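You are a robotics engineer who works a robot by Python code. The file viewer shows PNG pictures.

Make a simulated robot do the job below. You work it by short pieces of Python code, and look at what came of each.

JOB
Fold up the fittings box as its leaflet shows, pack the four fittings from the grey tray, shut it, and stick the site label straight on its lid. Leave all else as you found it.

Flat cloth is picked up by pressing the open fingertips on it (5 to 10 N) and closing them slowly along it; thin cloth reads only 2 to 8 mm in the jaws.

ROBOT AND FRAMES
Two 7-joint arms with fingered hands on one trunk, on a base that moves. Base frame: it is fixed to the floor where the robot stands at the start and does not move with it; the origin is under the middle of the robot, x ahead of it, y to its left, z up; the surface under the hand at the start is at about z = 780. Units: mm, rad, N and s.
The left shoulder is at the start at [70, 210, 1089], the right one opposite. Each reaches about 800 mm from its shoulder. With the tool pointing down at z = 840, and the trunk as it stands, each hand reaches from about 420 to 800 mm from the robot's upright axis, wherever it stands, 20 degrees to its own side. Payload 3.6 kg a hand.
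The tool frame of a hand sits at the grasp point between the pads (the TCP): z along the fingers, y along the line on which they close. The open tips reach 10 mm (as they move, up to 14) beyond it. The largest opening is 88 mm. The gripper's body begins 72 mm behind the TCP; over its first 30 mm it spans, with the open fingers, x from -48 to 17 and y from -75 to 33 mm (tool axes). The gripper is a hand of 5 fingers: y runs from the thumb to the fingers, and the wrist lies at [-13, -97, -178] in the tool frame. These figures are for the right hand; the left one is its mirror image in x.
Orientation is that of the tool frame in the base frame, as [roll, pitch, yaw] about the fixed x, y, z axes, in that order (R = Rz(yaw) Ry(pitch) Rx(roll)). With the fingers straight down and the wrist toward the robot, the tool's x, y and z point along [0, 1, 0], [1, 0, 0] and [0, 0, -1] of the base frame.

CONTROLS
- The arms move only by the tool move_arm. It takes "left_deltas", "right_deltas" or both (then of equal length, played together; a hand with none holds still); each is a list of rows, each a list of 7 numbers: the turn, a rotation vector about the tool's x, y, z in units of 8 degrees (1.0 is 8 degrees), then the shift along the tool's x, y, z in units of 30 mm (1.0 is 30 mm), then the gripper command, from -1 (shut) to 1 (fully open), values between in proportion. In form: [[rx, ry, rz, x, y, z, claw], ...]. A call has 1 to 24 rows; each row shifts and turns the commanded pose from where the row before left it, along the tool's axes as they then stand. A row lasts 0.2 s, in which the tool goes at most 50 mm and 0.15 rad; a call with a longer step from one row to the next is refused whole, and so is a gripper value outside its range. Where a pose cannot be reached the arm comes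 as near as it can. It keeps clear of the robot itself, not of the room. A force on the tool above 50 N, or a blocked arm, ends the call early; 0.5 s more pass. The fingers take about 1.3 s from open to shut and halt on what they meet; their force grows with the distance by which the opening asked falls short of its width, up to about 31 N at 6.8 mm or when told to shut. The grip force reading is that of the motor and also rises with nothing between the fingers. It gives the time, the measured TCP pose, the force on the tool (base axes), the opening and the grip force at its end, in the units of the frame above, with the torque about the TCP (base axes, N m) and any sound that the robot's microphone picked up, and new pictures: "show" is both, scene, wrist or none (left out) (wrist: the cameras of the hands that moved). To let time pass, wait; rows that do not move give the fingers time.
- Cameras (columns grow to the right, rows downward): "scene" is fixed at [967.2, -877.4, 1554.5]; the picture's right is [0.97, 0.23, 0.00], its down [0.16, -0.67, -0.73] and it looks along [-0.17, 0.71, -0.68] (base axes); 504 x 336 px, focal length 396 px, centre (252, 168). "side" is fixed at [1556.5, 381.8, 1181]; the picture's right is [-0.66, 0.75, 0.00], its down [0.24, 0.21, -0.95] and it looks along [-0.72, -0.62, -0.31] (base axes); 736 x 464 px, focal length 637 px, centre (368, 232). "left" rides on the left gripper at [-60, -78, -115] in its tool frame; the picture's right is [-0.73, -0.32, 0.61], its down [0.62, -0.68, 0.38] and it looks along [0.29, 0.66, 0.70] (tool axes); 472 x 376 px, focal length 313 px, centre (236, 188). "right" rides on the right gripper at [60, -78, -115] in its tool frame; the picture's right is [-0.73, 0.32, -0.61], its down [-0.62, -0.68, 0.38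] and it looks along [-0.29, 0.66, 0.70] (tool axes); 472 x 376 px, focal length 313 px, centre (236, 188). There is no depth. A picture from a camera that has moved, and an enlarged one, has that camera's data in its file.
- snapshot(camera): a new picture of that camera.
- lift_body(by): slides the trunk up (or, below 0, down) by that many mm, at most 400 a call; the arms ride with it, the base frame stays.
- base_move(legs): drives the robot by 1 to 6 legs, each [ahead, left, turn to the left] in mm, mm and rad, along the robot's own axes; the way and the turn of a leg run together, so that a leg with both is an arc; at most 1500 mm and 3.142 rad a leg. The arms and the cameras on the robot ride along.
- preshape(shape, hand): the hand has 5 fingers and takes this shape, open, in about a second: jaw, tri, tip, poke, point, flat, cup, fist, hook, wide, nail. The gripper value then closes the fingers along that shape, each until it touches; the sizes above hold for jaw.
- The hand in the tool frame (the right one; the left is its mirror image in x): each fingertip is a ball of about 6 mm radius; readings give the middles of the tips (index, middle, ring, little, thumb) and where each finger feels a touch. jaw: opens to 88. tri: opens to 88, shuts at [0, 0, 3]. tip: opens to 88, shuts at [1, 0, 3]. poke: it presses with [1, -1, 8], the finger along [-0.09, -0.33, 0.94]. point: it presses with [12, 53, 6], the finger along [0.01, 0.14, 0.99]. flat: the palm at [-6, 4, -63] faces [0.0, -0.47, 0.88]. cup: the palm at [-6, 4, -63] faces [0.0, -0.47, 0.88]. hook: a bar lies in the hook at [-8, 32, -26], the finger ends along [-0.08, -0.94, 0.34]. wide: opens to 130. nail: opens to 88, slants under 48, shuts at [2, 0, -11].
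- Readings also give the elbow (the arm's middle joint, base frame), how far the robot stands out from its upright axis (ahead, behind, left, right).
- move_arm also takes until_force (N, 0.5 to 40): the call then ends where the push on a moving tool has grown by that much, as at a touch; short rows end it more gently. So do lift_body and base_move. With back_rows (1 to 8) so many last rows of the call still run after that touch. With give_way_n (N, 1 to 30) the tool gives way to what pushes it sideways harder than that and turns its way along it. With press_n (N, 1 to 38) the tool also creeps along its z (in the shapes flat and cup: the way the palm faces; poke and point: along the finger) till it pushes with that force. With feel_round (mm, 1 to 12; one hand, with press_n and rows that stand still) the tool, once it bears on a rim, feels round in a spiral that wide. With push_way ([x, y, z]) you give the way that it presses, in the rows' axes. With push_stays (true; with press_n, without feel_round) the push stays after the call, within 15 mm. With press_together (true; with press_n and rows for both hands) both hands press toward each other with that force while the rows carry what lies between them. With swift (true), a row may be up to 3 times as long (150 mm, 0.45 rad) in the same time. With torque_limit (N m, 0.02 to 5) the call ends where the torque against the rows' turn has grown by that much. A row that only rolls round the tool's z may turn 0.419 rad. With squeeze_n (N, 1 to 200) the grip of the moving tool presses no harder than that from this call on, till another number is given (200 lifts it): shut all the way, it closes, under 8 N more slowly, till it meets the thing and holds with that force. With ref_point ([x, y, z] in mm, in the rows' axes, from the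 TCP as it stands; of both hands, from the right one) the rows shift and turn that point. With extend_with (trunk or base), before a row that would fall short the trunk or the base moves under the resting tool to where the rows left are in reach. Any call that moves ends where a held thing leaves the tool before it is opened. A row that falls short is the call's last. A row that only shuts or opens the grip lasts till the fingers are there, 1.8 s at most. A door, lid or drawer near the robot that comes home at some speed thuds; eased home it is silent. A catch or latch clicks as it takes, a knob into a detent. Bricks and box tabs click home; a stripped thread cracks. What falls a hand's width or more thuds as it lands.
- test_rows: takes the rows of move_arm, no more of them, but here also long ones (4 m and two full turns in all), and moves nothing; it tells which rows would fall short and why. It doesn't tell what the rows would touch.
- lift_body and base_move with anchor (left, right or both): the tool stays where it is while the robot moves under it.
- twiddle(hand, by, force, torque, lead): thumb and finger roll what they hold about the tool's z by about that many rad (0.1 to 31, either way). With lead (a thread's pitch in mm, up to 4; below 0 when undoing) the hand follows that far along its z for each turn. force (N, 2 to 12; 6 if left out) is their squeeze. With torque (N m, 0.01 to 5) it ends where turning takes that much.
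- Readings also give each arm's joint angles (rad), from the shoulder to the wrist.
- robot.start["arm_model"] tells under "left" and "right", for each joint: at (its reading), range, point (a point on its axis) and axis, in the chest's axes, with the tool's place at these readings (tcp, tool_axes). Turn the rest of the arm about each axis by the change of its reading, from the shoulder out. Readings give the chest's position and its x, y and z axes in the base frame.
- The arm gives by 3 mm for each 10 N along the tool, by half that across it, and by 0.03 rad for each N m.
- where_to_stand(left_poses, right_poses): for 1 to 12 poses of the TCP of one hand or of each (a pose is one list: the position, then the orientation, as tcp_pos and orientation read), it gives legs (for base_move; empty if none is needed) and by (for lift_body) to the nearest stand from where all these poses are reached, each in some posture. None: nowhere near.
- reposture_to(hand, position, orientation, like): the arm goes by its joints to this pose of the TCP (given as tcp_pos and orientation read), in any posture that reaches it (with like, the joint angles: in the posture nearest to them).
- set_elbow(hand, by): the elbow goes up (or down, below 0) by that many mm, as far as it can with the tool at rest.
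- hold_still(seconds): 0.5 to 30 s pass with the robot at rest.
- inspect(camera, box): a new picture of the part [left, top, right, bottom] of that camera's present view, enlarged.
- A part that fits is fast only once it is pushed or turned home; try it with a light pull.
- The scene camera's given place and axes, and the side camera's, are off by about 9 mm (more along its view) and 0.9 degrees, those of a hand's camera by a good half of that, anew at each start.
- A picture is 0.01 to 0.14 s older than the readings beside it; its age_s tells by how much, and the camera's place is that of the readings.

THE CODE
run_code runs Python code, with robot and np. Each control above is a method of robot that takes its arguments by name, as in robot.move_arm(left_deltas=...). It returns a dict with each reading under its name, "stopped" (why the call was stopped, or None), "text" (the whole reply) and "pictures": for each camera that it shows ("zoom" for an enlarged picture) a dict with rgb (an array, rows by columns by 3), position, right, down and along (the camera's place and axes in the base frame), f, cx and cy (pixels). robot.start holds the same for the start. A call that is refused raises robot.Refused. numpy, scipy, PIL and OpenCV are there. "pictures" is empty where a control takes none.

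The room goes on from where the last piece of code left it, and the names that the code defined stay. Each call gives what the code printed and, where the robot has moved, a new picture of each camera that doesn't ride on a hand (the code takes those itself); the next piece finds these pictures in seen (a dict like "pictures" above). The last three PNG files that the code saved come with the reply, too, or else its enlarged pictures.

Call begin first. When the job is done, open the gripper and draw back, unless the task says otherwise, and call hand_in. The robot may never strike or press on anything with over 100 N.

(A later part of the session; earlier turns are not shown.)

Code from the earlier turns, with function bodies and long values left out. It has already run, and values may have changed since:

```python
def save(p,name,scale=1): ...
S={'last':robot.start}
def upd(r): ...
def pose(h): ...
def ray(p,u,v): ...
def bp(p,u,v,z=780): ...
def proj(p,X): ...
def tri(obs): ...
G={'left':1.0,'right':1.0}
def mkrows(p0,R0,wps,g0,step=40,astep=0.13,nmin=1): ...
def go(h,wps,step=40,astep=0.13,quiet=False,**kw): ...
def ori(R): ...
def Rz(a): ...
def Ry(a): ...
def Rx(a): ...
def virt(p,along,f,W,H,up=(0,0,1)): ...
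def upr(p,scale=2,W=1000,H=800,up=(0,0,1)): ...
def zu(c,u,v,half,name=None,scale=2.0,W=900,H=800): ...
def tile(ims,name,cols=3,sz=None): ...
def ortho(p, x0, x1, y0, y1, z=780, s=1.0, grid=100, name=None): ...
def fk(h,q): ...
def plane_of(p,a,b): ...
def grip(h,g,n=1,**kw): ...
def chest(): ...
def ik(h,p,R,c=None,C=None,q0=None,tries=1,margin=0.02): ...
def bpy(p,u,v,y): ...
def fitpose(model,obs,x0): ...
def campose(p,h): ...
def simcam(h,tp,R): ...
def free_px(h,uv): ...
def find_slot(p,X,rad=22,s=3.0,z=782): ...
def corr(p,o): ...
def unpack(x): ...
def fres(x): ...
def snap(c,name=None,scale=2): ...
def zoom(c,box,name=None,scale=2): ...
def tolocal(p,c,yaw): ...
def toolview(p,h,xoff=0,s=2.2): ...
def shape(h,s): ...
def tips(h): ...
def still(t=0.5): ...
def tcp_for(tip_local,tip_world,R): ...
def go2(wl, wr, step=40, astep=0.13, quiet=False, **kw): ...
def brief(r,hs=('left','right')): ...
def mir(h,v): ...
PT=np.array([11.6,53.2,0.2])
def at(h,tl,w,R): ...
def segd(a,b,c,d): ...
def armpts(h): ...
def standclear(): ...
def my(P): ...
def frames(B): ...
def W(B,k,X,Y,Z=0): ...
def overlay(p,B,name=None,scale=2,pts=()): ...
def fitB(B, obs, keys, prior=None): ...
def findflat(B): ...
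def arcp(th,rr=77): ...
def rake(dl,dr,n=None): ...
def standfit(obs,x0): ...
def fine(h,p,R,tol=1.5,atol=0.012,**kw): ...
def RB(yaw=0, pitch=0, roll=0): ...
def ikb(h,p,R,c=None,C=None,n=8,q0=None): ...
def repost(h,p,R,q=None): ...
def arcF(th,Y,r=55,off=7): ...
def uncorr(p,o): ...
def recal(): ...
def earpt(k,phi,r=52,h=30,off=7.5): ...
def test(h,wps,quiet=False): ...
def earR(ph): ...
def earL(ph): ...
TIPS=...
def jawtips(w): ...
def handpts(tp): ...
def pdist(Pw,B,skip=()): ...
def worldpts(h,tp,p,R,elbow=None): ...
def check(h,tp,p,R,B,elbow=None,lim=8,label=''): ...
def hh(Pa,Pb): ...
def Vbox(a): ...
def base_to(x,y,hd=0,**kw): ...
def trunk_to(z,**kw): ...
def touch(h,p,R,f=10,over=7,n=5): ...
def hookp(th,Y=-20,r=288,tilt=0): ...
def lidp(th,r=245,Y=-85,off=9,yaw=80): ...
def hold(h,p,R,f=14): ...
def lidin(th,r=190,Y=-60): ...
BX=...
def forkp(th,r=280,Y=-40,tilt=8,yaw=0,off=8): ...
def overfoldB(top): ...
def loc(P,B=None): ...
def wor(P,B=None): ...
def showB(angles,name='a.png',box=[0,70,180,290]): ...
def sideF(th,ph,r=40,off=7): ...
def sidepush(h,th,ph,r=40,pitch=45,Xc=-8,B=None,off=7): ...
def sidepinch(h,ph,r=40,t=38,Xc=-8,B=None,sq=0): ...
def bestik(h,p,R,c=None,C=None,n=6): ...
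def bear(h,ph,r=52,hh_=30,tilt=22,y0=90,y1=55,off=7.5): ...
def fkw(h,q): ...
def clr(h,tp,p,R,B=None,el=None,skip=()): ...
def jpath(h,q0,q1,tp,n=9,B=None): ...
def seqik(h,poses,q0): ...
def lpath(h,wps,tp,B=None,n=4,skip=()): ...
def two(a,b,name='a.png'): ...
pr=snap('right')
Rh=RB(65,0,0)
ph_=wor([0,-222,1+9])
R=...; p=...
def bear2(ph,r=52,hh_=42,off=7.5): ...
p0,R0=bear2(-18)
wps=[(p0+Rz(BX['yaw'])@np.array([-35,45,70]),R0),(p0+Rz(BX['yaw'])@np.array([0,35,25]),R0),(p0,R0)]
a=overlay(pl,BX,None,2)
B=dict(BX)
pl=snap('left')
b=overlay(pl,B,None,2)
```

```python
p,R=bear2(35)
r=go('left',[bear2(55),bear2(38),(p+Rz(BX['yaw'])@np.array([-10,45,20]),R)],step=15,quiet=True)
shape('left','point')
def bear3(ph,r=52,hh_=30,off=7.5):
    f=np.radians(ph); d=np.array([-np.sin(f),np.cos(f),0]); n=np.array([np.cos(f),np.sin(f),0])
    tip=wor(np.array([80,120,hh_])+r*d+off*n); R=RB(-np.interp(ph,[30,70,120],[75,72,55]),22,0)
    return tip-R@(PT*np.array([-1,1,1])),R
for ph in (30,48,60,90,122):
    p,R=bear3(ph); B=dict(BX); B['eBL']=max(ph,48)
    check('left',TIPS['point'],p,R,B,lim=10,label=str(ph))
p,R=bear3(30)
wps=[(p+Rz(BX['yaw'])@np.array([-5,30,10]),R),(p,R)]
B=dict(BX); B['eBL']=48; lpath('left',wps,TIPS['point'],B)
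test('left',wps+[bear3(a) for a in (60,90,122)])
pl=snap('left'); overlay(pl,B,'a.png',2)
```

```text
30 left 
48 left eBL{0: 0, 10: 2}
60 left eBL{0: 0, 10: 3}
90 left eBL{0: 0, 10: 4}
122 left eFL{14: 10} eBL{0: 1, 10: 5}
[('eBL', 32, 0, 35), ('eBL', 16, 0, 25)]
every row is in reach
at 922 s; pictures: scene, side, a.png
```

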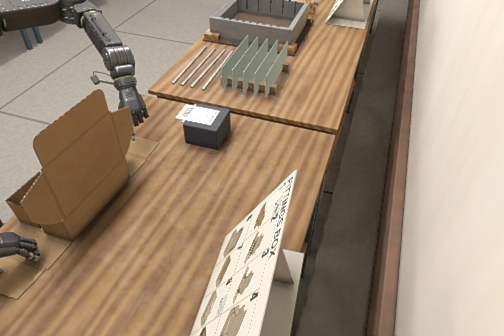

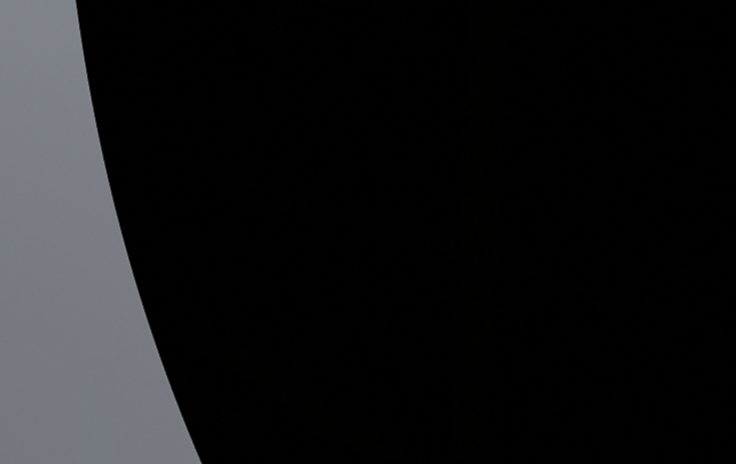

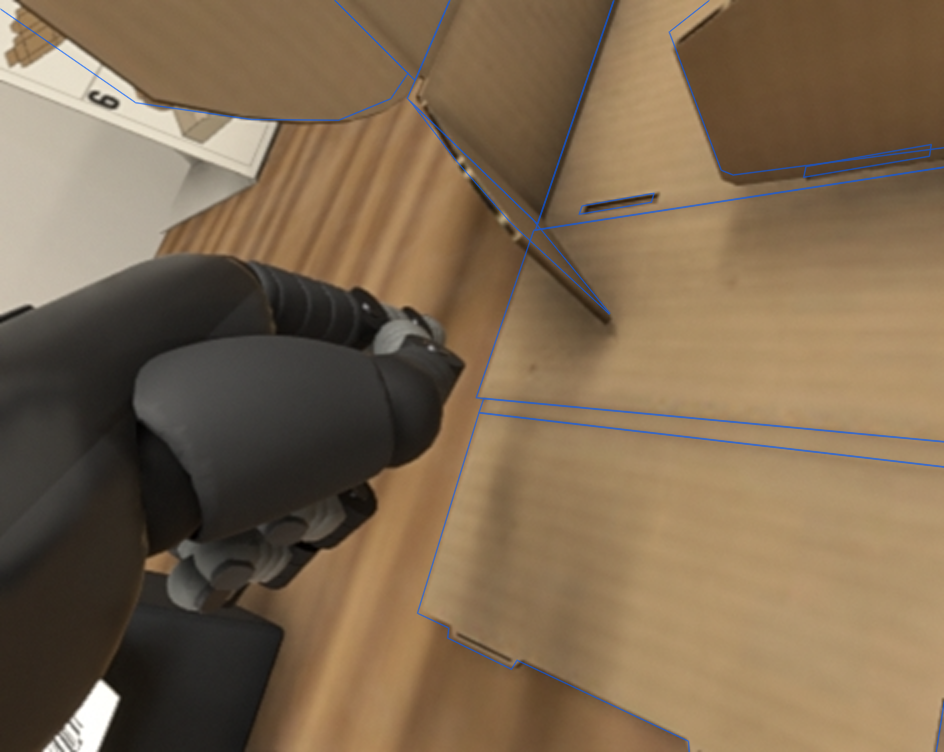

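```python
r=go('left',wps+[bear3(a) for a in (40,50,60,70,80,90,100,110,117,122)],step=11)
r=go('left',[bear3(a) for a in (105,90,75,60)],step=14)
BX['eBL']=89
pl=snap('left'); overlay(pl,BX,'a.png',2)
```

```text
t=926.4 stop=-
  left p=[ 404.5 -145.   790.6] o=[2.758 0.    0.468] F=[0.4 1.6 0. ] w=80.6 gf=0.0 touch=[[-10.7, 57.3, 3.9], None, None, None, None]
  {'right_still pressing with': 26}
t=928.6 stop=-
  left p=[432.9 -92.9 791.1] o=[2.754 0.004 0.165] F=[-0.1 -0.6 -0.6] w=0.0 gf=0.0
  {'right_still pressing with': 26}
at 929 s; pictures: scene, side, a.png
```

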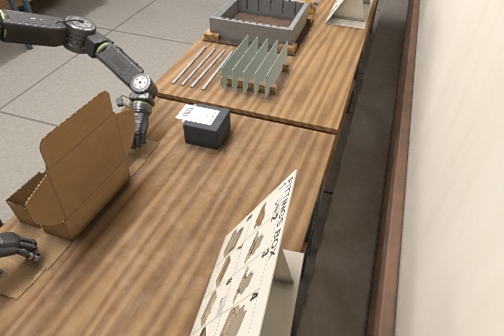

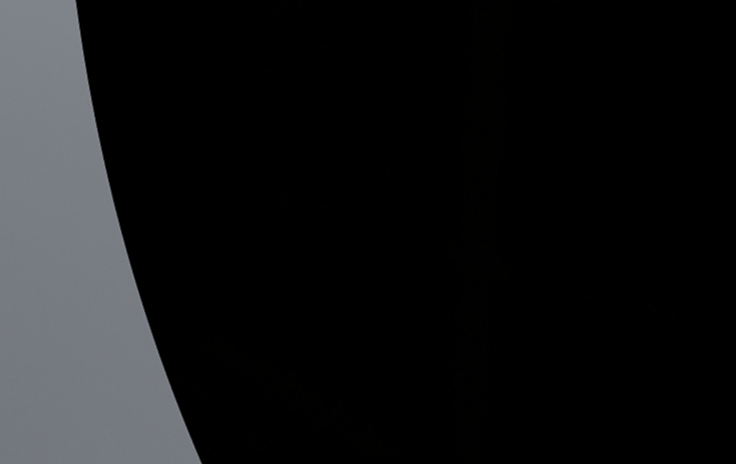

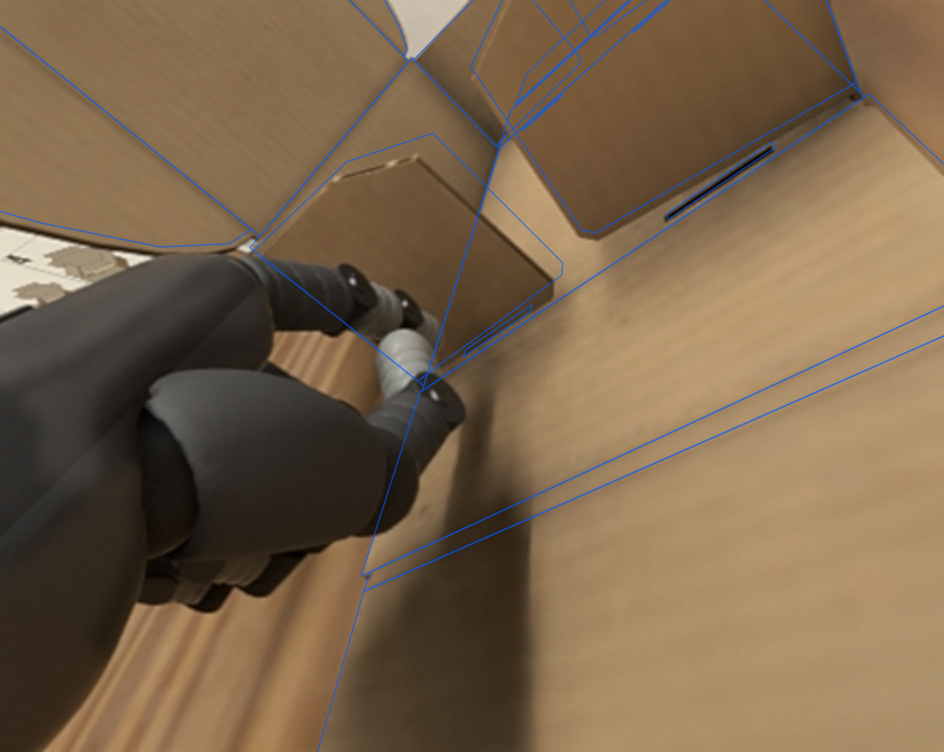

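```python
def bear3(ph,r=52,hh_=30,off=7.5):
    f=np.radians(ph); d=np.array([-np.sin(f),np.cos(f),0]); n=np.array([np.cos(f),np.sin(f),0])
    tip=wor(np.array([80,120,hh_])+r*d+off*n); R=RB(-np.interp(ph,[30,70,120],[75,72,60]),22,0)
    return tip-R@(PT*np.array([-1,1,1])),R
p,R=bear3(127); B=dict(BX); B['eBL']=127; check('left',TIPS['point'],p,R,B,lim=14)
r=go('left',[bear3(a) for a in (75,90,100,110,120,127)],step=11); still(0.5)
print(loc(tips('left')[0]))
r=go('left',[bear3(a) for a in (105,90,75,60)],step=14)
pl=snap('left'); overlay(pl,BX,'a.png',2)
```

```text
left eFL{14: 13} eBL{0: 1, 10: 5}
t=930.6 stop=-
  left p=[ 408.5 -149.5  791.4] o=[ 2.76  -0.003  0.386] F=[-0.1  1.4  0.3] w=80.7 gf=0.0 touch=[[-7.7, 56.9, 4.8], None, None, None, None]
  {'right_still pressing with': 26}
[31.783 94.94  30.027]
t=933.2 stop=-
  left p=[434.7 -89.5 792. ] o=[2.757 0.002 0.166] F=[-0.7 -0.1 -0.6] w=80.7 gf=0.0
  {'right_still pressing with': 26}
at 933 s; pictures: scene, side, a.png
```

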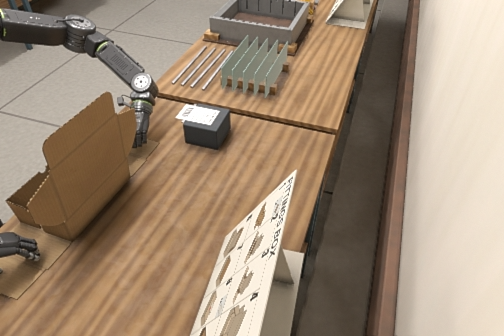

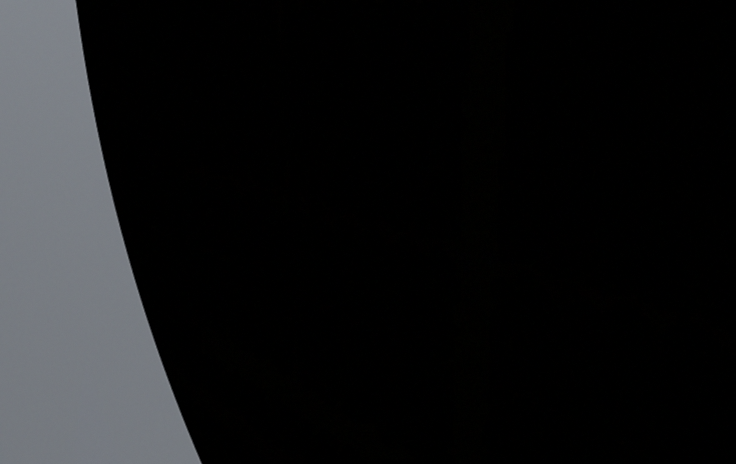

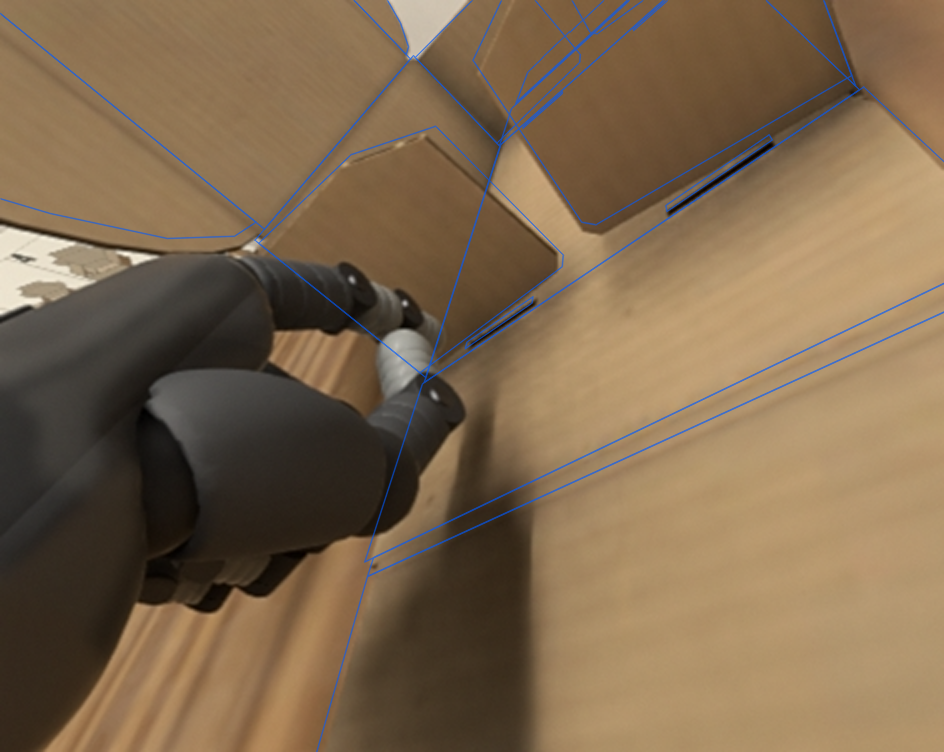

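```python
BX['eBL']=88; BX['B']=87.3
def corner(h,X,Y,Z=22,yaw=78,B=None):
    s=1 if h=='left' else -1; B=B or BX
    R=Rz(B['yaw']-BX['yaw'])@RB(-s*yaw,22,0)
    return wor([X,s*Y,Z],B)-R@(PT*np.array([-s,1,1])),R
p,R=pose('right')
r=go('right',[(p+np.array([0,0,10]),R)],step=4,quiet=True)
r=go('right',[(p+np.array([0,0,40]),R)],quiet=True)
shape('right','point')
for h in ('left','right'):
    wps=[corner(h,60,175,35),corner(h,98,150,25),corner(h,98,108)]
    lpath(h,wps,TIPS['point']); test(h,wps+[corner(h,10,108)])
    p,R=corner(h,88,108); check(h,TIPS['point'],p,R,BX,lim=12)
for w in [corner('left',60,175,35),corner('left',98,150,25),corner('left',98,108)]:
    P=worldpts('left',TIPS['point'],w[0],w[1]); 
    d=np.linalg.norm(np.maximum(0,np.maximum(np.array([520,-5,780])-P[:,:3],P[:,:3]-np.array([670,135,872]))),axis=1)-P[:,3]; print('printer',d.min().round())
```

```text
[('SL', 24, 0, 27), ('SL', 22, 0, 20), ('B', 5, 10, 17)]
every row is in reach
 left B{10: -4, 0: 1} eBL{10: -4, 0: 7}
[('SR', 28, 0, 30), ('SR', 22, 0, 20), ('B', 5, 10, 17)]
every row is in reach
 right B{10: -4, 0: 1} eBR{10: -4, 0: 7}
printer 23.0
printer -13.0
printer -1.0
at 937 s; pictures: scene, side
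```

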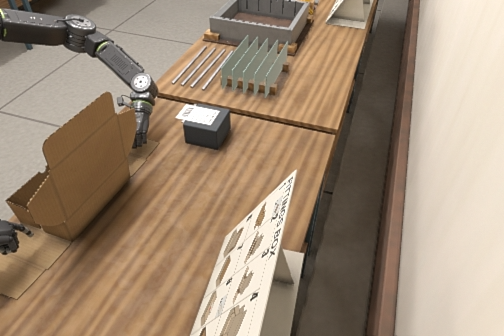

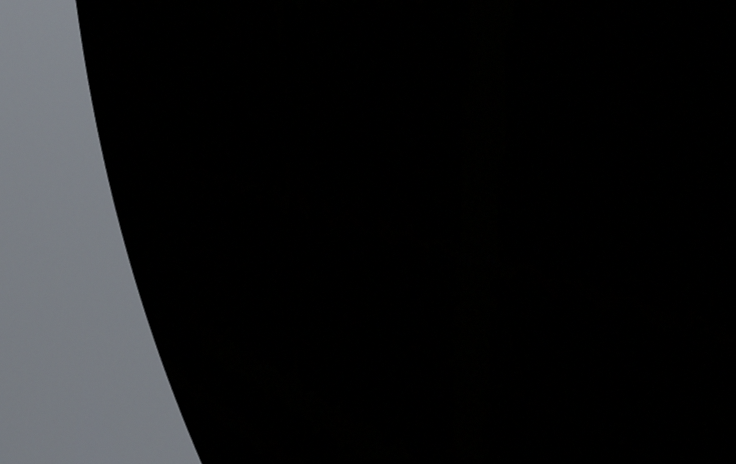

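```python
def corner(h,X,Y,Z=18,yaw=66,B=None,pit=14):
    s=1 if h=='left' else -1; B=B or BX
    R=Rz(B['yaw']-BX['yaw'])@RB(-s*yaw,pit,0)
    return wor([X,s*Y,Z],B)-R@(PT*np.array([-s,1,1])),R
def prn(h,tp,p,R):
    P=worldpts(h,tp,p,R)
    return (np.linalg.norm(np.maximum(0,np.maximum(np.array([520,-5,780])-P[:,:3],P[:,:3]-np.array([670,135,872]))),axis=1)-P[:,3]).min().round()
WP={}
for h in ('left','right'):
    WP[h]=[corner(h,62,165,28),corner(h,100,135,20),corner(h,103,104)]
    lpath(h,WP[h],TIPS['point']); test(h,WP[h]+[corner(h,10,108)])
    for X in (103,98,94,90):
        p,R=corner(h,X,104); check(h,TIPS['point'],p,R,BX,lim=10,label=str(X))
print([prn('left',TIPS['point'],*w) for w in WP['left']])
```

```text
[('SL', 21, 0, 23), ('SL', 17, 0, 15), ('B', 6, 10, 13)]
every row is in reach
103 left B{10: 6, 4: 6} eBL{10: 6, 4: 6} dL{20: 10}
98 left B{10: 3, 4: 5} eBL{10: 3, 4: 5} dL{20: 10}
94 left B{10: 0, 4: 5, 0: 7} eBL{10: 1, 4: 5}
90 left B{10: -4, 0: 3, 4: 6} eBL{10: -2, 4: 5}
[('SR', 21, 0, 23), ('SR', 17, 0, 15), ('B', 6, 10, 13)]
every row is in reach
103 right B{10: 6, 4: 6} eBR{10: 6, 4: 6} dR{20: 10}
98 right B{10: 3, 4: 5} eBR{10: 3, 4: 5} dR{20: 10}
94 right B{10: 0, 4: 5, 0: 7} eBR{10: 1, 4: 5}
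90 right B{10: -4, 0: 3, 4: 6} eBR{10: -2, 4: 5}
[np.float64(49.0), np.float64(25.0), np.float64(39.0)]
at 937 s; pictures: scene, side
```

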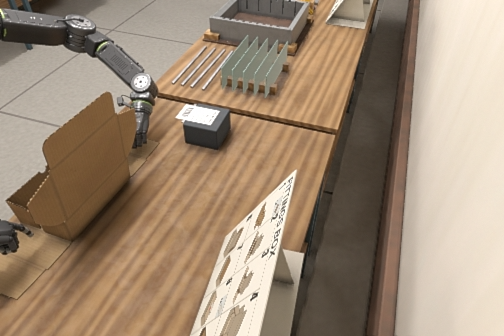

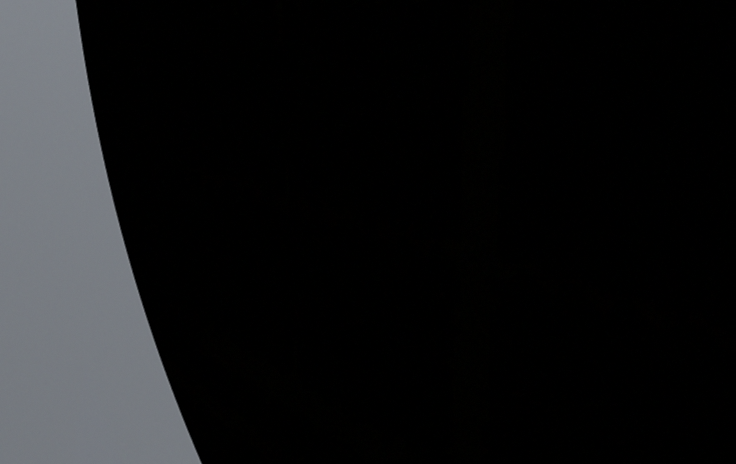

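```python
r=go2(WP['left'],WP['right'],step=15)
for h in ('left','right'): fine(h,*WP[h][-1]); print(loc(tips(h)[0]).round(1))
r=go2([corner('left',94-40,104)],[corner('right',94-39,104)],step=5)
B=dict(BX); pw=wor([-39.5,0,0]); B['x'],B['y']=pw[0],pw[1]
z=zoom('scene',[0,70,180,300]); a=overlay(z,B,None,2)
pl=snap('left'); b=overlay(pl,B,None,2); two(a,b,'a.png')
pr=snap('right'); overlay(pr,B,'b.png',2)
```

```text
t=940.1 stop=-
  left p=[ 483.1 -145.6  788.2] o=[ 2.895 -0.001  0.281] F=[-1.   0.2 -0.2] w=80.7 gf=0.1
  right p=[ 438.9 -456.   787.6] o=[ 2.892 -0.001  2.581] F=[0.3 0.5 0.4] w=80.5 gf=0.0
[100.3 105.5  19.1]
[ 101.4 -103.6   17.2]
t=944.8 stop=-
  left p=[ 436.7 -138.1  785.5] o=[2.896 0.    0.283] F=[-0.2  0.3 -0.7] w=80.7 gf=0.1
  right p=[ 394.5 -447.6  787.8] o=[2.899 0.003 2.581] F=[-0.1  0.1  0.4] w=80.5 gf=0.0
at 945 s; pictures: scene, side, a.png, b.png
```

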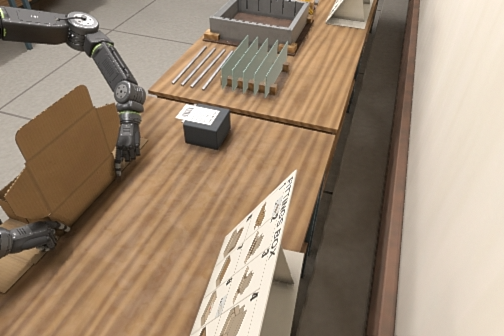

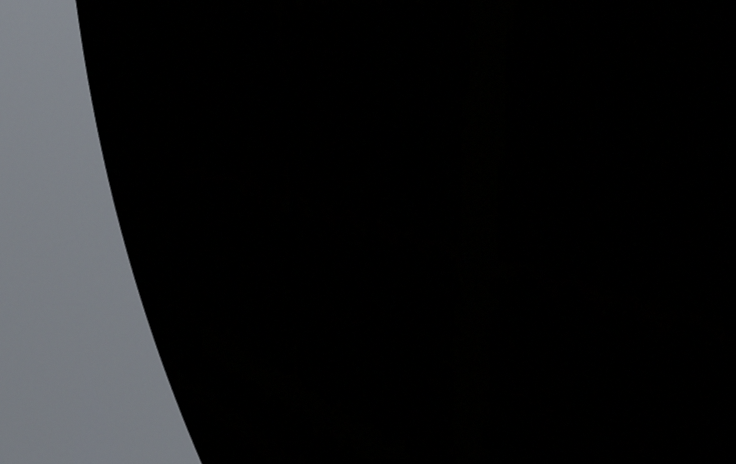

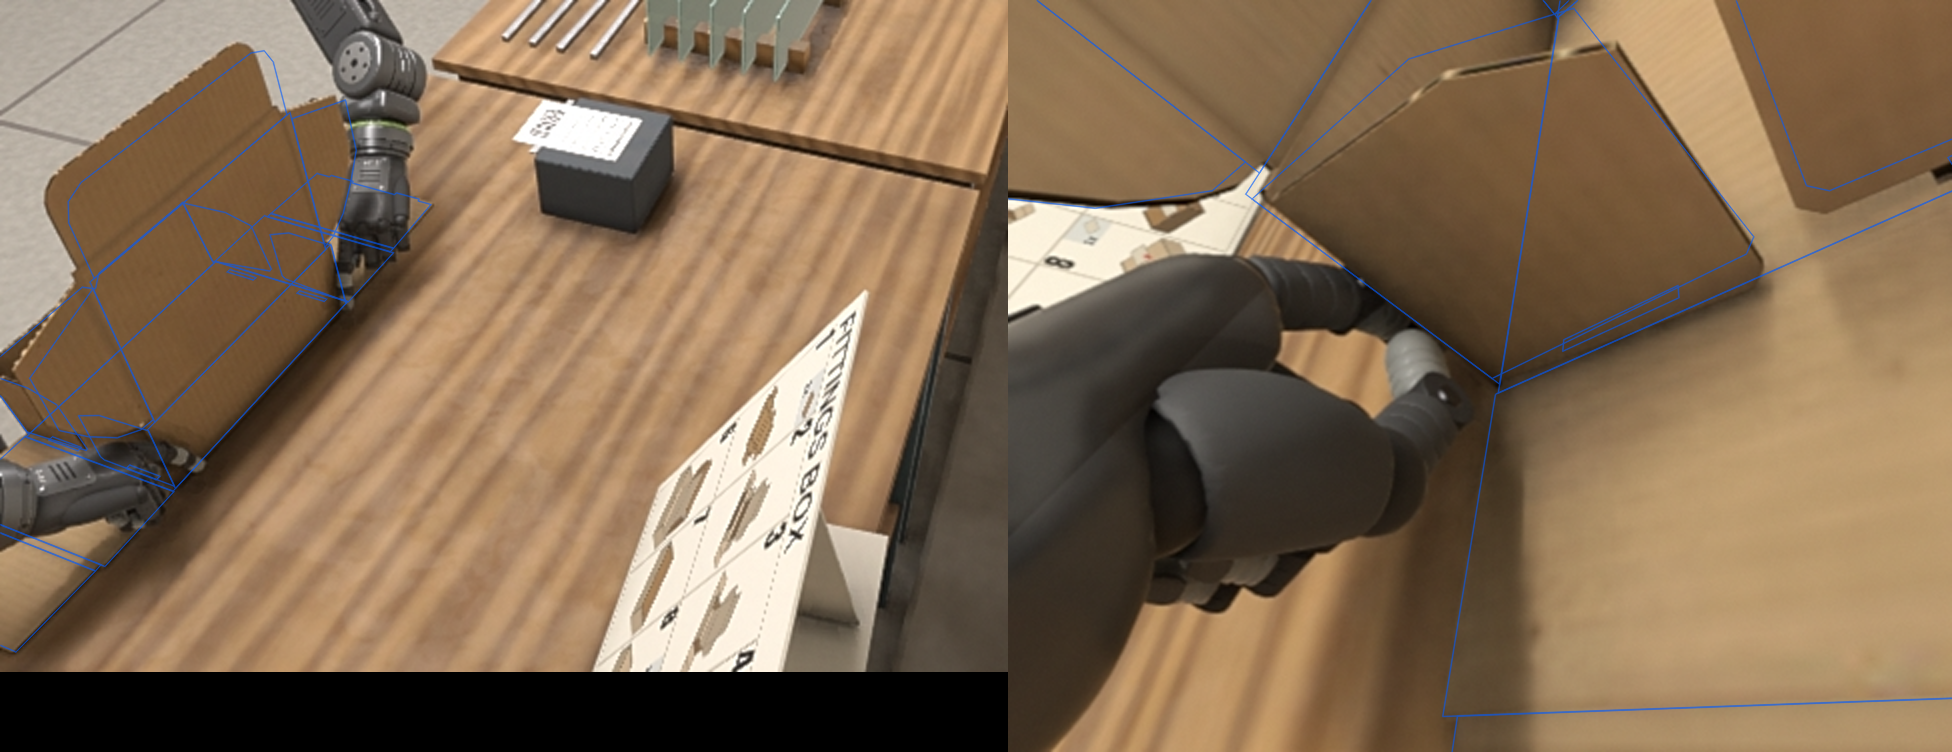

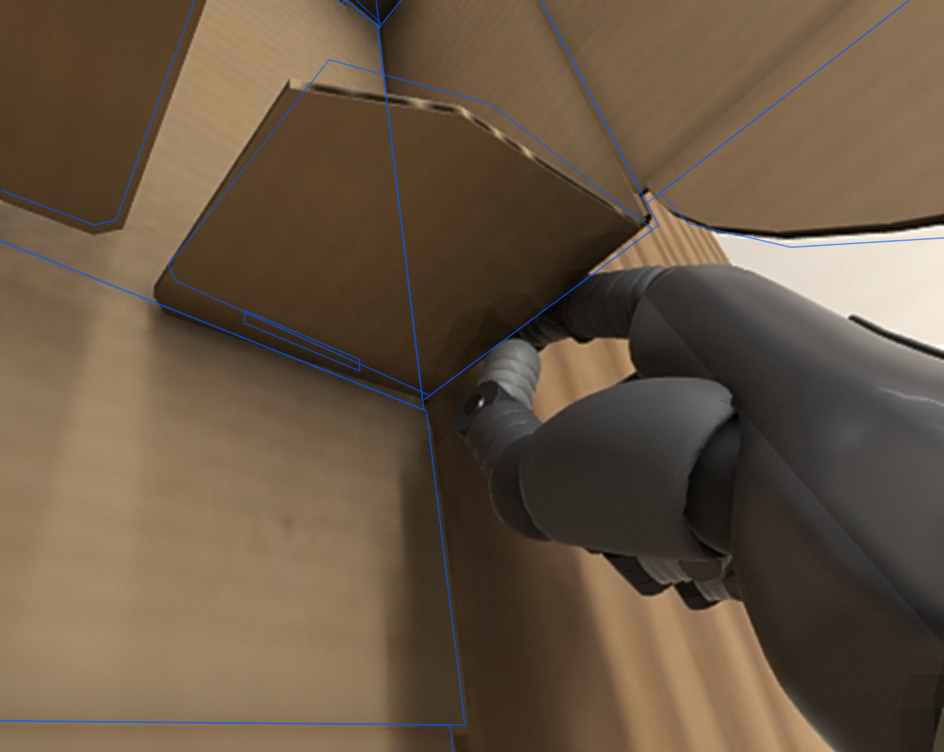

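```python
r=go2([corner('left',94-77.5,104)],[corner('right',94-74.5,104)],step=5)
r=go2([corner('left',94-77.5+10,106),corner('left',28,140,22),corner('left',10,200,70)],[corner('right',94-74.5+10,106),corner('right',31,140,22),corner('right',10,200,70)],step=12)
pw=wor([-76,0,0]); BX['x'],BX['y']=pw[0],pw[1]; BX['yaw']=-7.2
z=zoom('scene',[0,70,180,300]); a=overlay(z,BX,None,2)
pl=snap('left'); b=overlay(pl,BX,None,2); two(a,b,'a.png')
pr=snap('right'); overlay(pr,BX,'b.png',2); print(BX)
```

```text
t=946.7 stop=-
  left p=[ 397.2 -135.6  787. ] o=[ 2.896 -0.001  0.28 ] F=[ 1.1 -0.2 -0.8] w=80.7 gf=0.1
  right p=[ 359.1 -444.9  786.9] o=[2.899 0.001 2.587] F=[-1.3 -0.1  0.4] w=80.5 gf=0.0
t=949.5 stop=-
  left p=[405.1 -38.  837. ] o=[2.894 0.001 0.28 ] F=[-0.8 -0.3  0.1] w=80.7 gf=0.0
  right p=[ 336.5 -536.1  839.3] o=[2.899 0.001 2.587] F=[-0.9  1.2  0.6] w=80.5 gf=0.1
{'x': np.float64(295.7212807938885), 'y': np.float64(-277.4542145011768), 'z': 781.5, 'yaw': -7.2, 'pitch': 0, 'roll': 0, 'F': 83.3, 'eFR': 89, 'eFL': 88, 'B': 87.3, 'lid': 0, 'eBR': 89, 'eBL': 88}
at 949 s; pictures: scene, side, a.png, b.png
```

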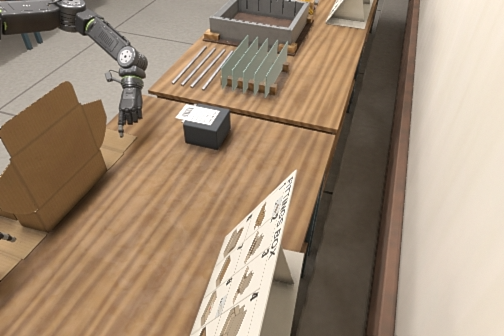

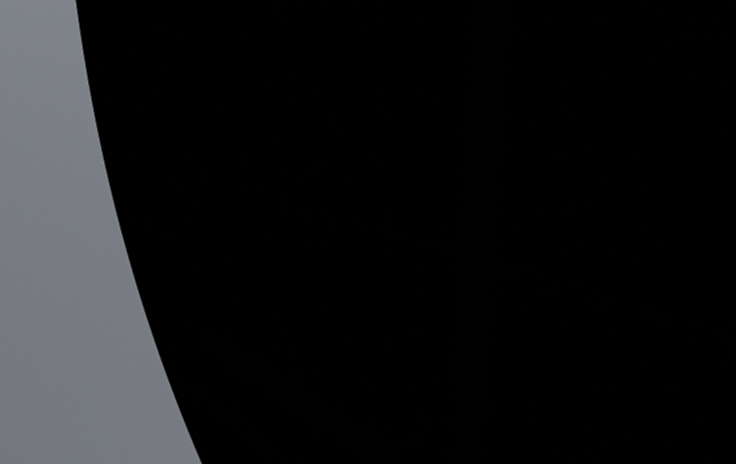

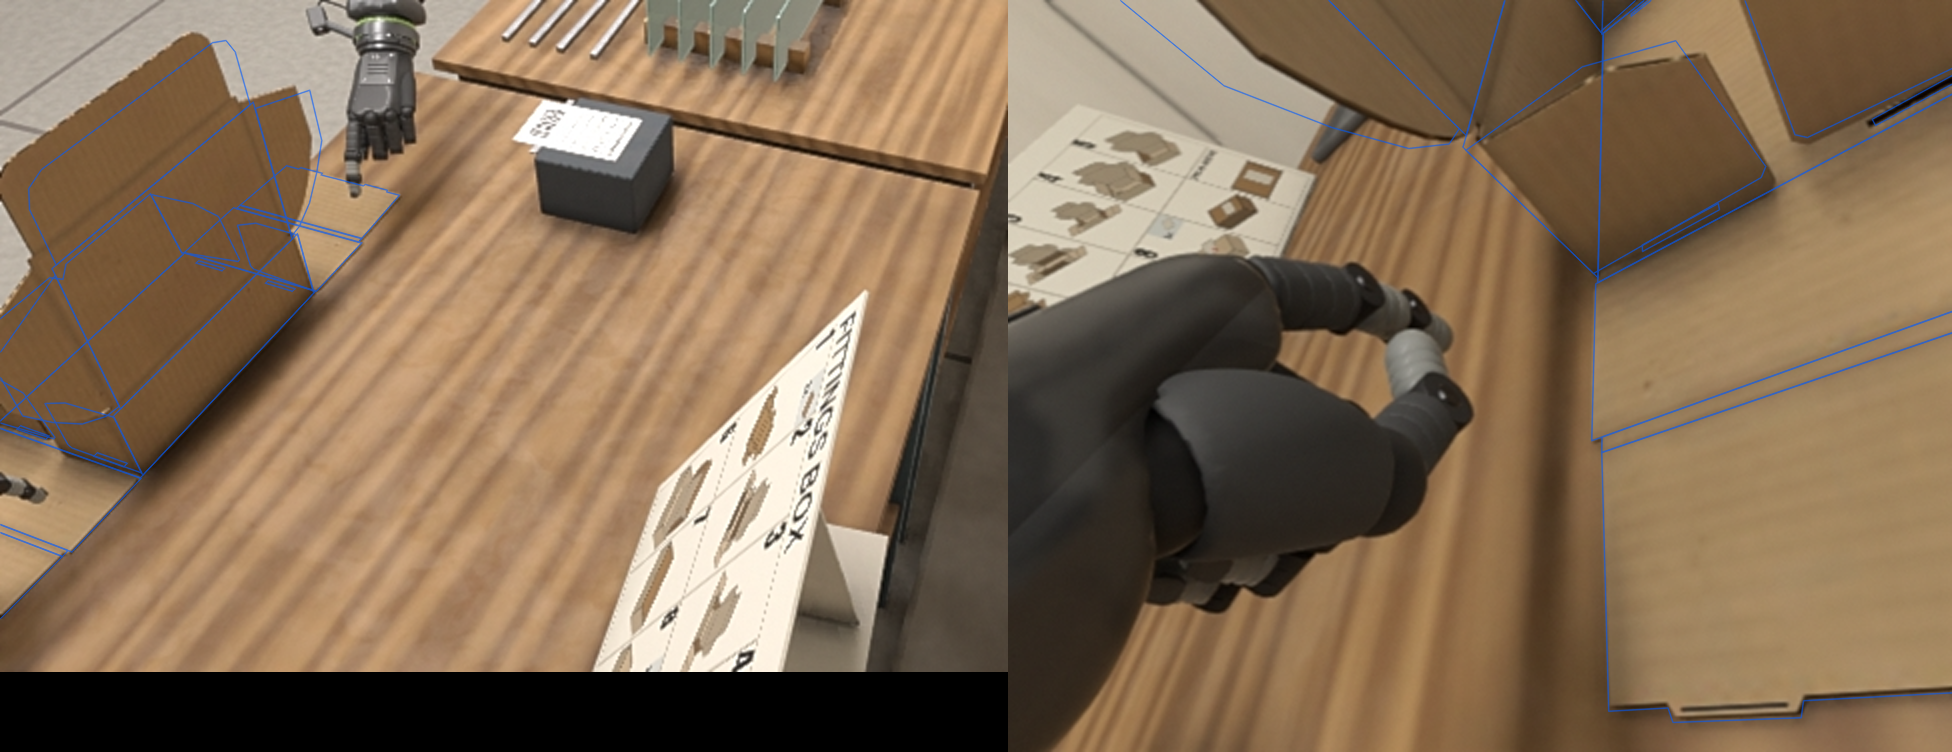

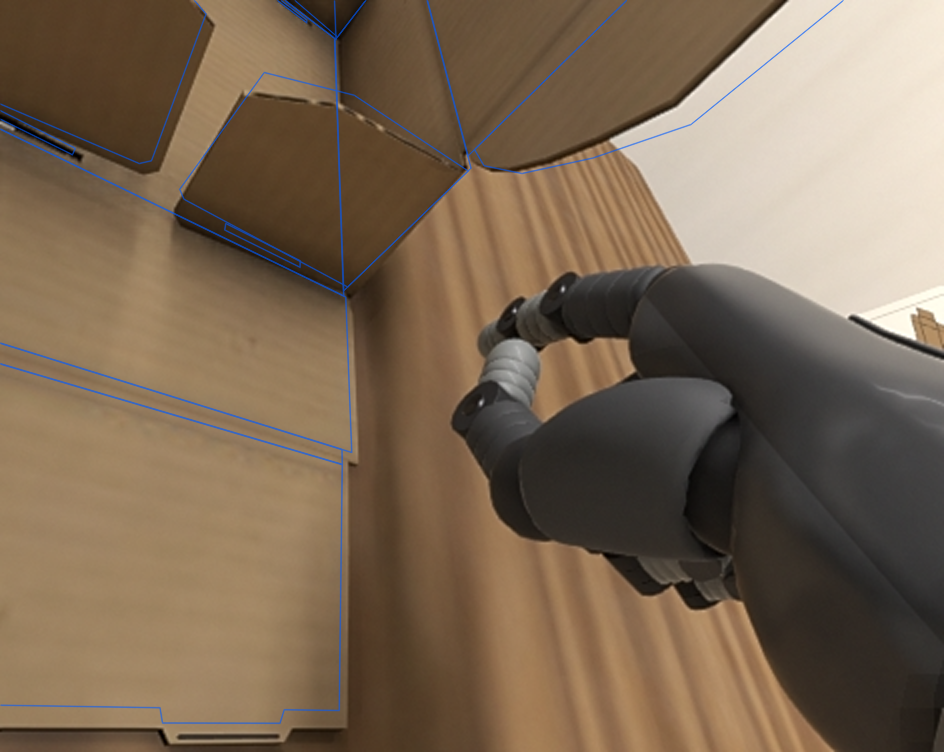

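```python
BX['B']=91.5
obs=[(pl,'IL',(73,283),(300.5,354)),(pl,'SL',(80,201),(293,219.5)),(pl,'base',(79,123),(295,138)),
     (pr,'IR',(73,-283),(174,364)),(pr,'SR',(80,-201),(179,231.5)),(pr,'base',(79,-123),(173.5,148))]
o=fitB(BX,obs,['x','y','yaw']); print(o)
```

```text
{'x': 296.2, 'y': -280.2, 'yaw': -6.8} res mm [ 0.6 -1.8 -0.5 -1.5 -0.3  1.2 -0.1 -2.2 -0.5 -1.4 -0.1  2. ]
{'x': 296.2, 'y': -280.2, 'z': 781.5, 'yaw': -6.8, 'pitch': 0, 'roll': 0, 'F': 83.3, 'eFR': 89, 'eFL': 88, 'B': 91.5, 'lid': 0, 'eBR': 89, 'eBL': 88}
at 949 s; pictures: none, as the robot has not moved
```

```python
BX.update(o)
pl_,Rl_=pose('left'); pr_,Rr_=pose('right')
r=go2([(pl_+np.array([-20,10,60]),Rl_)],[(pr_+np.array([-20,-10,70]),Rr_)])
base_to(-190,-240,0)
shape('right','jaw'); grip('right',0.5,1); shape('left','flat')
print(pose('left')[0],pose('right')[0])
FI=np.array([-9.2,81.7,-20.6])
def liftp(h,th,X=-73,rho=120,yaw=40,pit=22,dz=0):
    s=1 if h=='left' else -1; a=np.radians(th)
    tip=wor([X,s*(123+rho*np.cos(a)+7*np.sin(a)),rho*np.sin(a)-7*np.cos(a)+dz])
    R=RB(-s*yaw,pit,0)
    return tip-R@(FI*np.array([s,1,1])),R
for th,X,dz in ((0,-130,-8),(0,-73,-8),(0,-73,0),(15,-70,0),(30,-50,0),(60,-45,0),(85,-45,0)):
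    p,R=liftp('left',th,X,dz=dz); B=dict(BX); B['SL']=th
    print(th,p.round(0),ikb('left',p,R,n=5)[0]); check('left',TIPS['flat'],p,R,B,lim=10)
    print('    ',[loc(p+R@(np.array(t)*np.array([-1,1,1]))).round(0).tolist() for t in TIPS['flat']])
print(S['last']['left_joint angles'])
```

```text
t=950.4 stop=-
  left p=[386.5 -28.7 898.6] o=[ 2.896 -0.001  0.28 ] F=[ 1.1 -0.1  0.6] w=80.7 gf=0.0
  right p=[ 313.8 -546.6  908. ] o=[2.901 0.001 2.587] F=[ 0.  -0.9  0. ] w=80.5 gf=0.0
base None [-185.2, -242.6, 0.005]
[277.9   0.4 898.7] [ 207.6 -517.9  909.7]
0 [156.  32. 717.] (0.0, 0.53, array([ 0.087,  1.454, -1.042,  1.984,  0.666,  0.234,  0.216]), array([-102.307,  271.914, 1060.479]))
 left 
     [[-130.0, 243.0, -15.0], [-112.0, 252.0, -16.0], [-106.0, 270.0, -16.0], [-109.0, 298.0, -13.0], [-175.0, 249.0, -9.0]]
0 [213.  26. 717.] (0.0, 0.65, array([-0.238,  1.132, -0.375,  1.867,  2.02 , -0.342, -1.261]), array([-128.706,  243.152,  977.323]))
 left IL{12: -1, 11: 2, 10: 3, 0: 8} table{2: -21, 3: -17}
     [[-73.0, 243.0, -15.0], [-55.0, 252.0, -16.0], [-49.0, 270.0, -16.0], [-52.0, 298.0, -13.0], [-118.0, 249.0, -9.0]]
0 [213.  26. 725.] (0.0, 0.62, array([-0.229,  1.173, -0.396,  1.891,  2.053, -0.316, -1.26 ]), array([-125.149,  248.488,  987.87 ]))
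 left IL{12: -8, 11: -6, 10: -2, 0: 0} table{2: -13, 3: -9}
     [[-73.0, 243.0, -7.0], [-55.0, 252.0, -8.0], [-49.0, 270.0, -8.0], [-52.0, 298.0, -5.0], [-118.0, 249.0, -1.0]]
15 [215.  23. 756.] (0.0, 0.54, array([-0.177,  1.301, -0.457,  1.977,  2.109, -0.244, -1.203]), array([-113.038,  262.295, 1022.331]))
 left IL{10: -4, 0: 0, 11: 0, 12: 3}
     [[-70.0, 241.0, 24.0], [-52.0, 249.0, 23.0], [-46.0, 268.0, 23.0], [-49.0, 296.0, 27.0], [-115.0, 246.0, 30.0]]
30 [234.  10. 786.] (0.0, 0.49, array([-0.003,  1.33 , -0.556,  2.023,  1.858, -0.256, -0.87 ]), array([ -97.68 ,  264.449, 1031.637]))
 left IL{10: -8, 0: 0, 1: 5, 11: 6}
     [[-50.0, 230.0, 54.0], [-32.0, 239.0, 53.0], [-26.0, 258.0, 53.0], [-29.0, 285.0, 56.0], [-95.0, 236.0, 60.0]]
60 [234. -31. 832.] (0.0, 0.32, array([ 0.404,  1.397, -0.908,  2.193,  1.223, -0.247, -0.099]), array([ -75.967,  268.502, 1057.245]))
 left IL{0: 0, 10: 2, 1: 8}
     [[-45.0, 189.0, 100.0], [-27.0, 198.0, 99.0], [-21.0, 216.0, 100.0], [-24.0, 244.0, 103.0], [-90.0, 195.0, 106.0]]
85 [228. -80. 851.] (0.0, 0.21, array([ 0.562,  1.314, -1.025,  2.304,  0.788, -0.393,  0.367]), array([ -54.976,  260.843, 1041.628]))
 left IL{0: 0, 10: 5, 1: 9}
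     [[-45.0, 140.0, 119.0], [-27.0, 149.0, 118.0], [-21.0, 168.0, 118.0], [-24.0, 195.0, 121.0], [-90.0, 146.0, 125.0]]
[1.216, 1.292, -1.375, 1.826, 2.204, -0.885, -1.087]
at 956 s; pictures: scene, side
```

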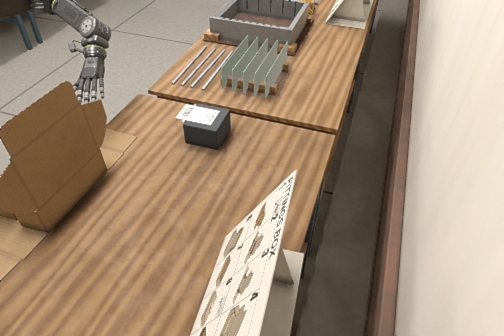

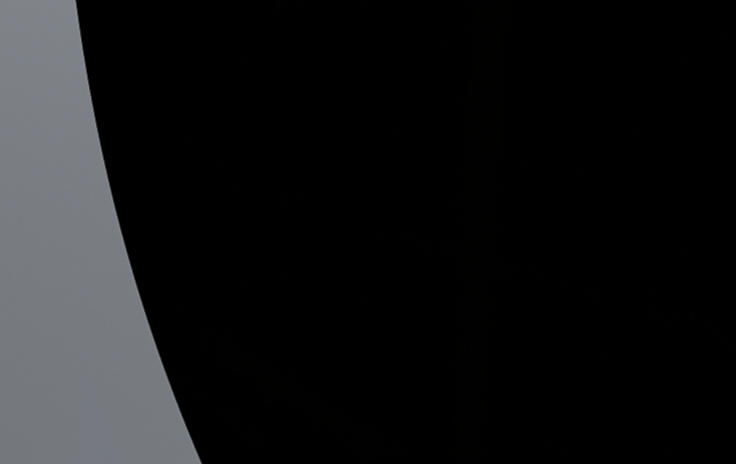

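```python
tpR=np.array(S['last']['right_fingertips'])
Rl=RB(25,30,0)
def lidtouch(ang,Z=190,Y=-40):
    Xf=79+Z*np.tan(np.radians(90-ang))-1-6
    d=np.array([(Rz(BX['yaw']).T@Rl@t) for t in tpR]); i=d[:,0].argmax()
    return wor(np.array([Xf,Y,Z])-d[i]),Rl
Rh=RB(60,0,0); phR=wor([8,-45,1+9.5])
wps=[(wor([-60,-150,200]),RB(45,20,0)),lidtouch(99)]
lpath('right',wps,tpR); test('right',wps+[lidtouch(88),lidtouch(99),(phR+np.array([-15,0,110]),Rh),(phR,Rh)])
p,R=lidtouch(88); B=dict(BX); B['B']=88; print(clr('right',tpR,p,R,B))
r=go('right',wps); fine('right',*lidtouch(97))
r=go('right',[lidtouch(92),lidtouch(88.3)],step=4); still(0.5)
r=go('right',[lidtouch(97)],step=10)
BX['B']=88
z2,ims2=showB([88]); tile([ims2[0]],'a.png',1)
```

```text
[('dR', 77, 3, 149), ('lid', 25, 3, 133)]
right hand would fall short: row 1, 2, 6 (row 1: joint 4 at its end (1 is at the shoulder); short by 8.0 mm and 0.017 rad; another posture of the arm reaches the last pose; with extend_with the robot looks for a place from which the rows are in reach)
('lid', 0, 2, 133)
t=958.4 stop=-
  right p=[ 219.  -428.7  976.7] o=[2.804 0.003 2.26 ] F=[-0.8 -0.7  0.4] w=67.7 gf=0.0
  {'right hand out of reach, approached as far as the arm can': 'row 4 (row 4: joint 4 at its end (1 is at the shoulder); short by 8.0 mm and 0.017 rad)'}
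t=963.3 stop=-
  right p=[ 328.2 -305.2  941.6] o=[2.615 0.005 1.884] F=[ 0.4  0.8 -0.4] w=67.7 gf=0.0
t=964.8 stop=-
  right p=[ 301.5 -299.8  941.6] o=[ 2.613 -0.004  1.885] F=[-0.1 -0.5  0.5] w=67.7 gf=0.0
at 965 s; pictures: scene, side, a.png
```

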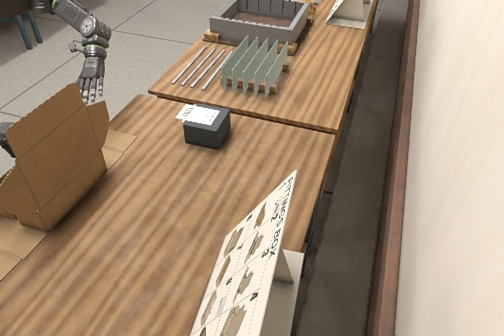

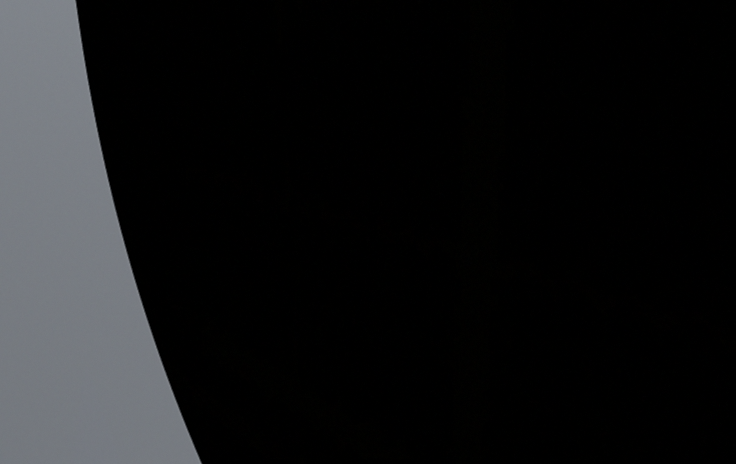

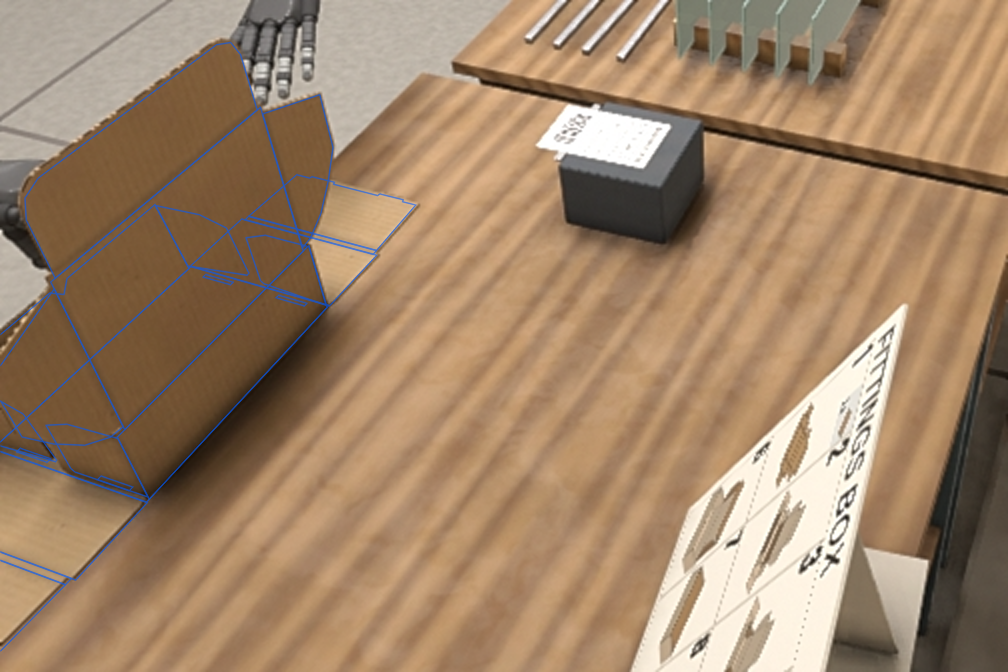

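```python
def okrows(h,wps):
    p0_,R0_=pose(h)
    rows,g=mkrows(p0_,R0_,wps,G[h],step=1e9,astep=1e9)
    t=robot.test_rows(**{h+'_deltas':rows[:24]})['text']
    return ('every row is in reach' in t),t
def sgo(h,wps,**kw):
    ok,t=okrows(h,wps)
    if not ok: raise Exception('reach: '+t[:300])
    return go(h,wps,**kw)
wps=[(phR+np.array([-8,0,80]),RB(50,10,0)),(phR+np.array([0,0,35]),Rh),(phR+np.array([0,0,10]),Rh)]
lpath('right',wps,tpR,skip=('base',))
print(okrows('right',wps+[(phR,Rh)]))
check('right',tpR,phR,Rh,BX,lim=20)
```

```text
[('lid', 24, 3, 76), ('B', 15, 13, 36), ('B', 14, 13, 11)]
(False, 'right hand would fall short: row 2, 3, 4 (row 2: joint 1, 2 at its end (1 is at the shoulder); short by 6.0 mm and 0.035 rad; another posture of the arm reaches the last pose; with extend_with the robot looks for a place from which the rows are in reach)\nright fingertips at the last pose, as now bent (base frame): [[317.0, -291.0, 788.0], [328.0, -299.0, 789.0], [340.0, -307.0, 792.0], [350.0, -314.0, 804.0], [274.0, -356.0, 789.0]]')
 right base{0: -1, 4: 0, 1: 0, 2: 4} B{13: 13, 3: 14, 12: 19} lid{13: 20} table{0: 1, 4: 2, 1: 2, 2: 6}
at 965 s; pictures: scene, side
```

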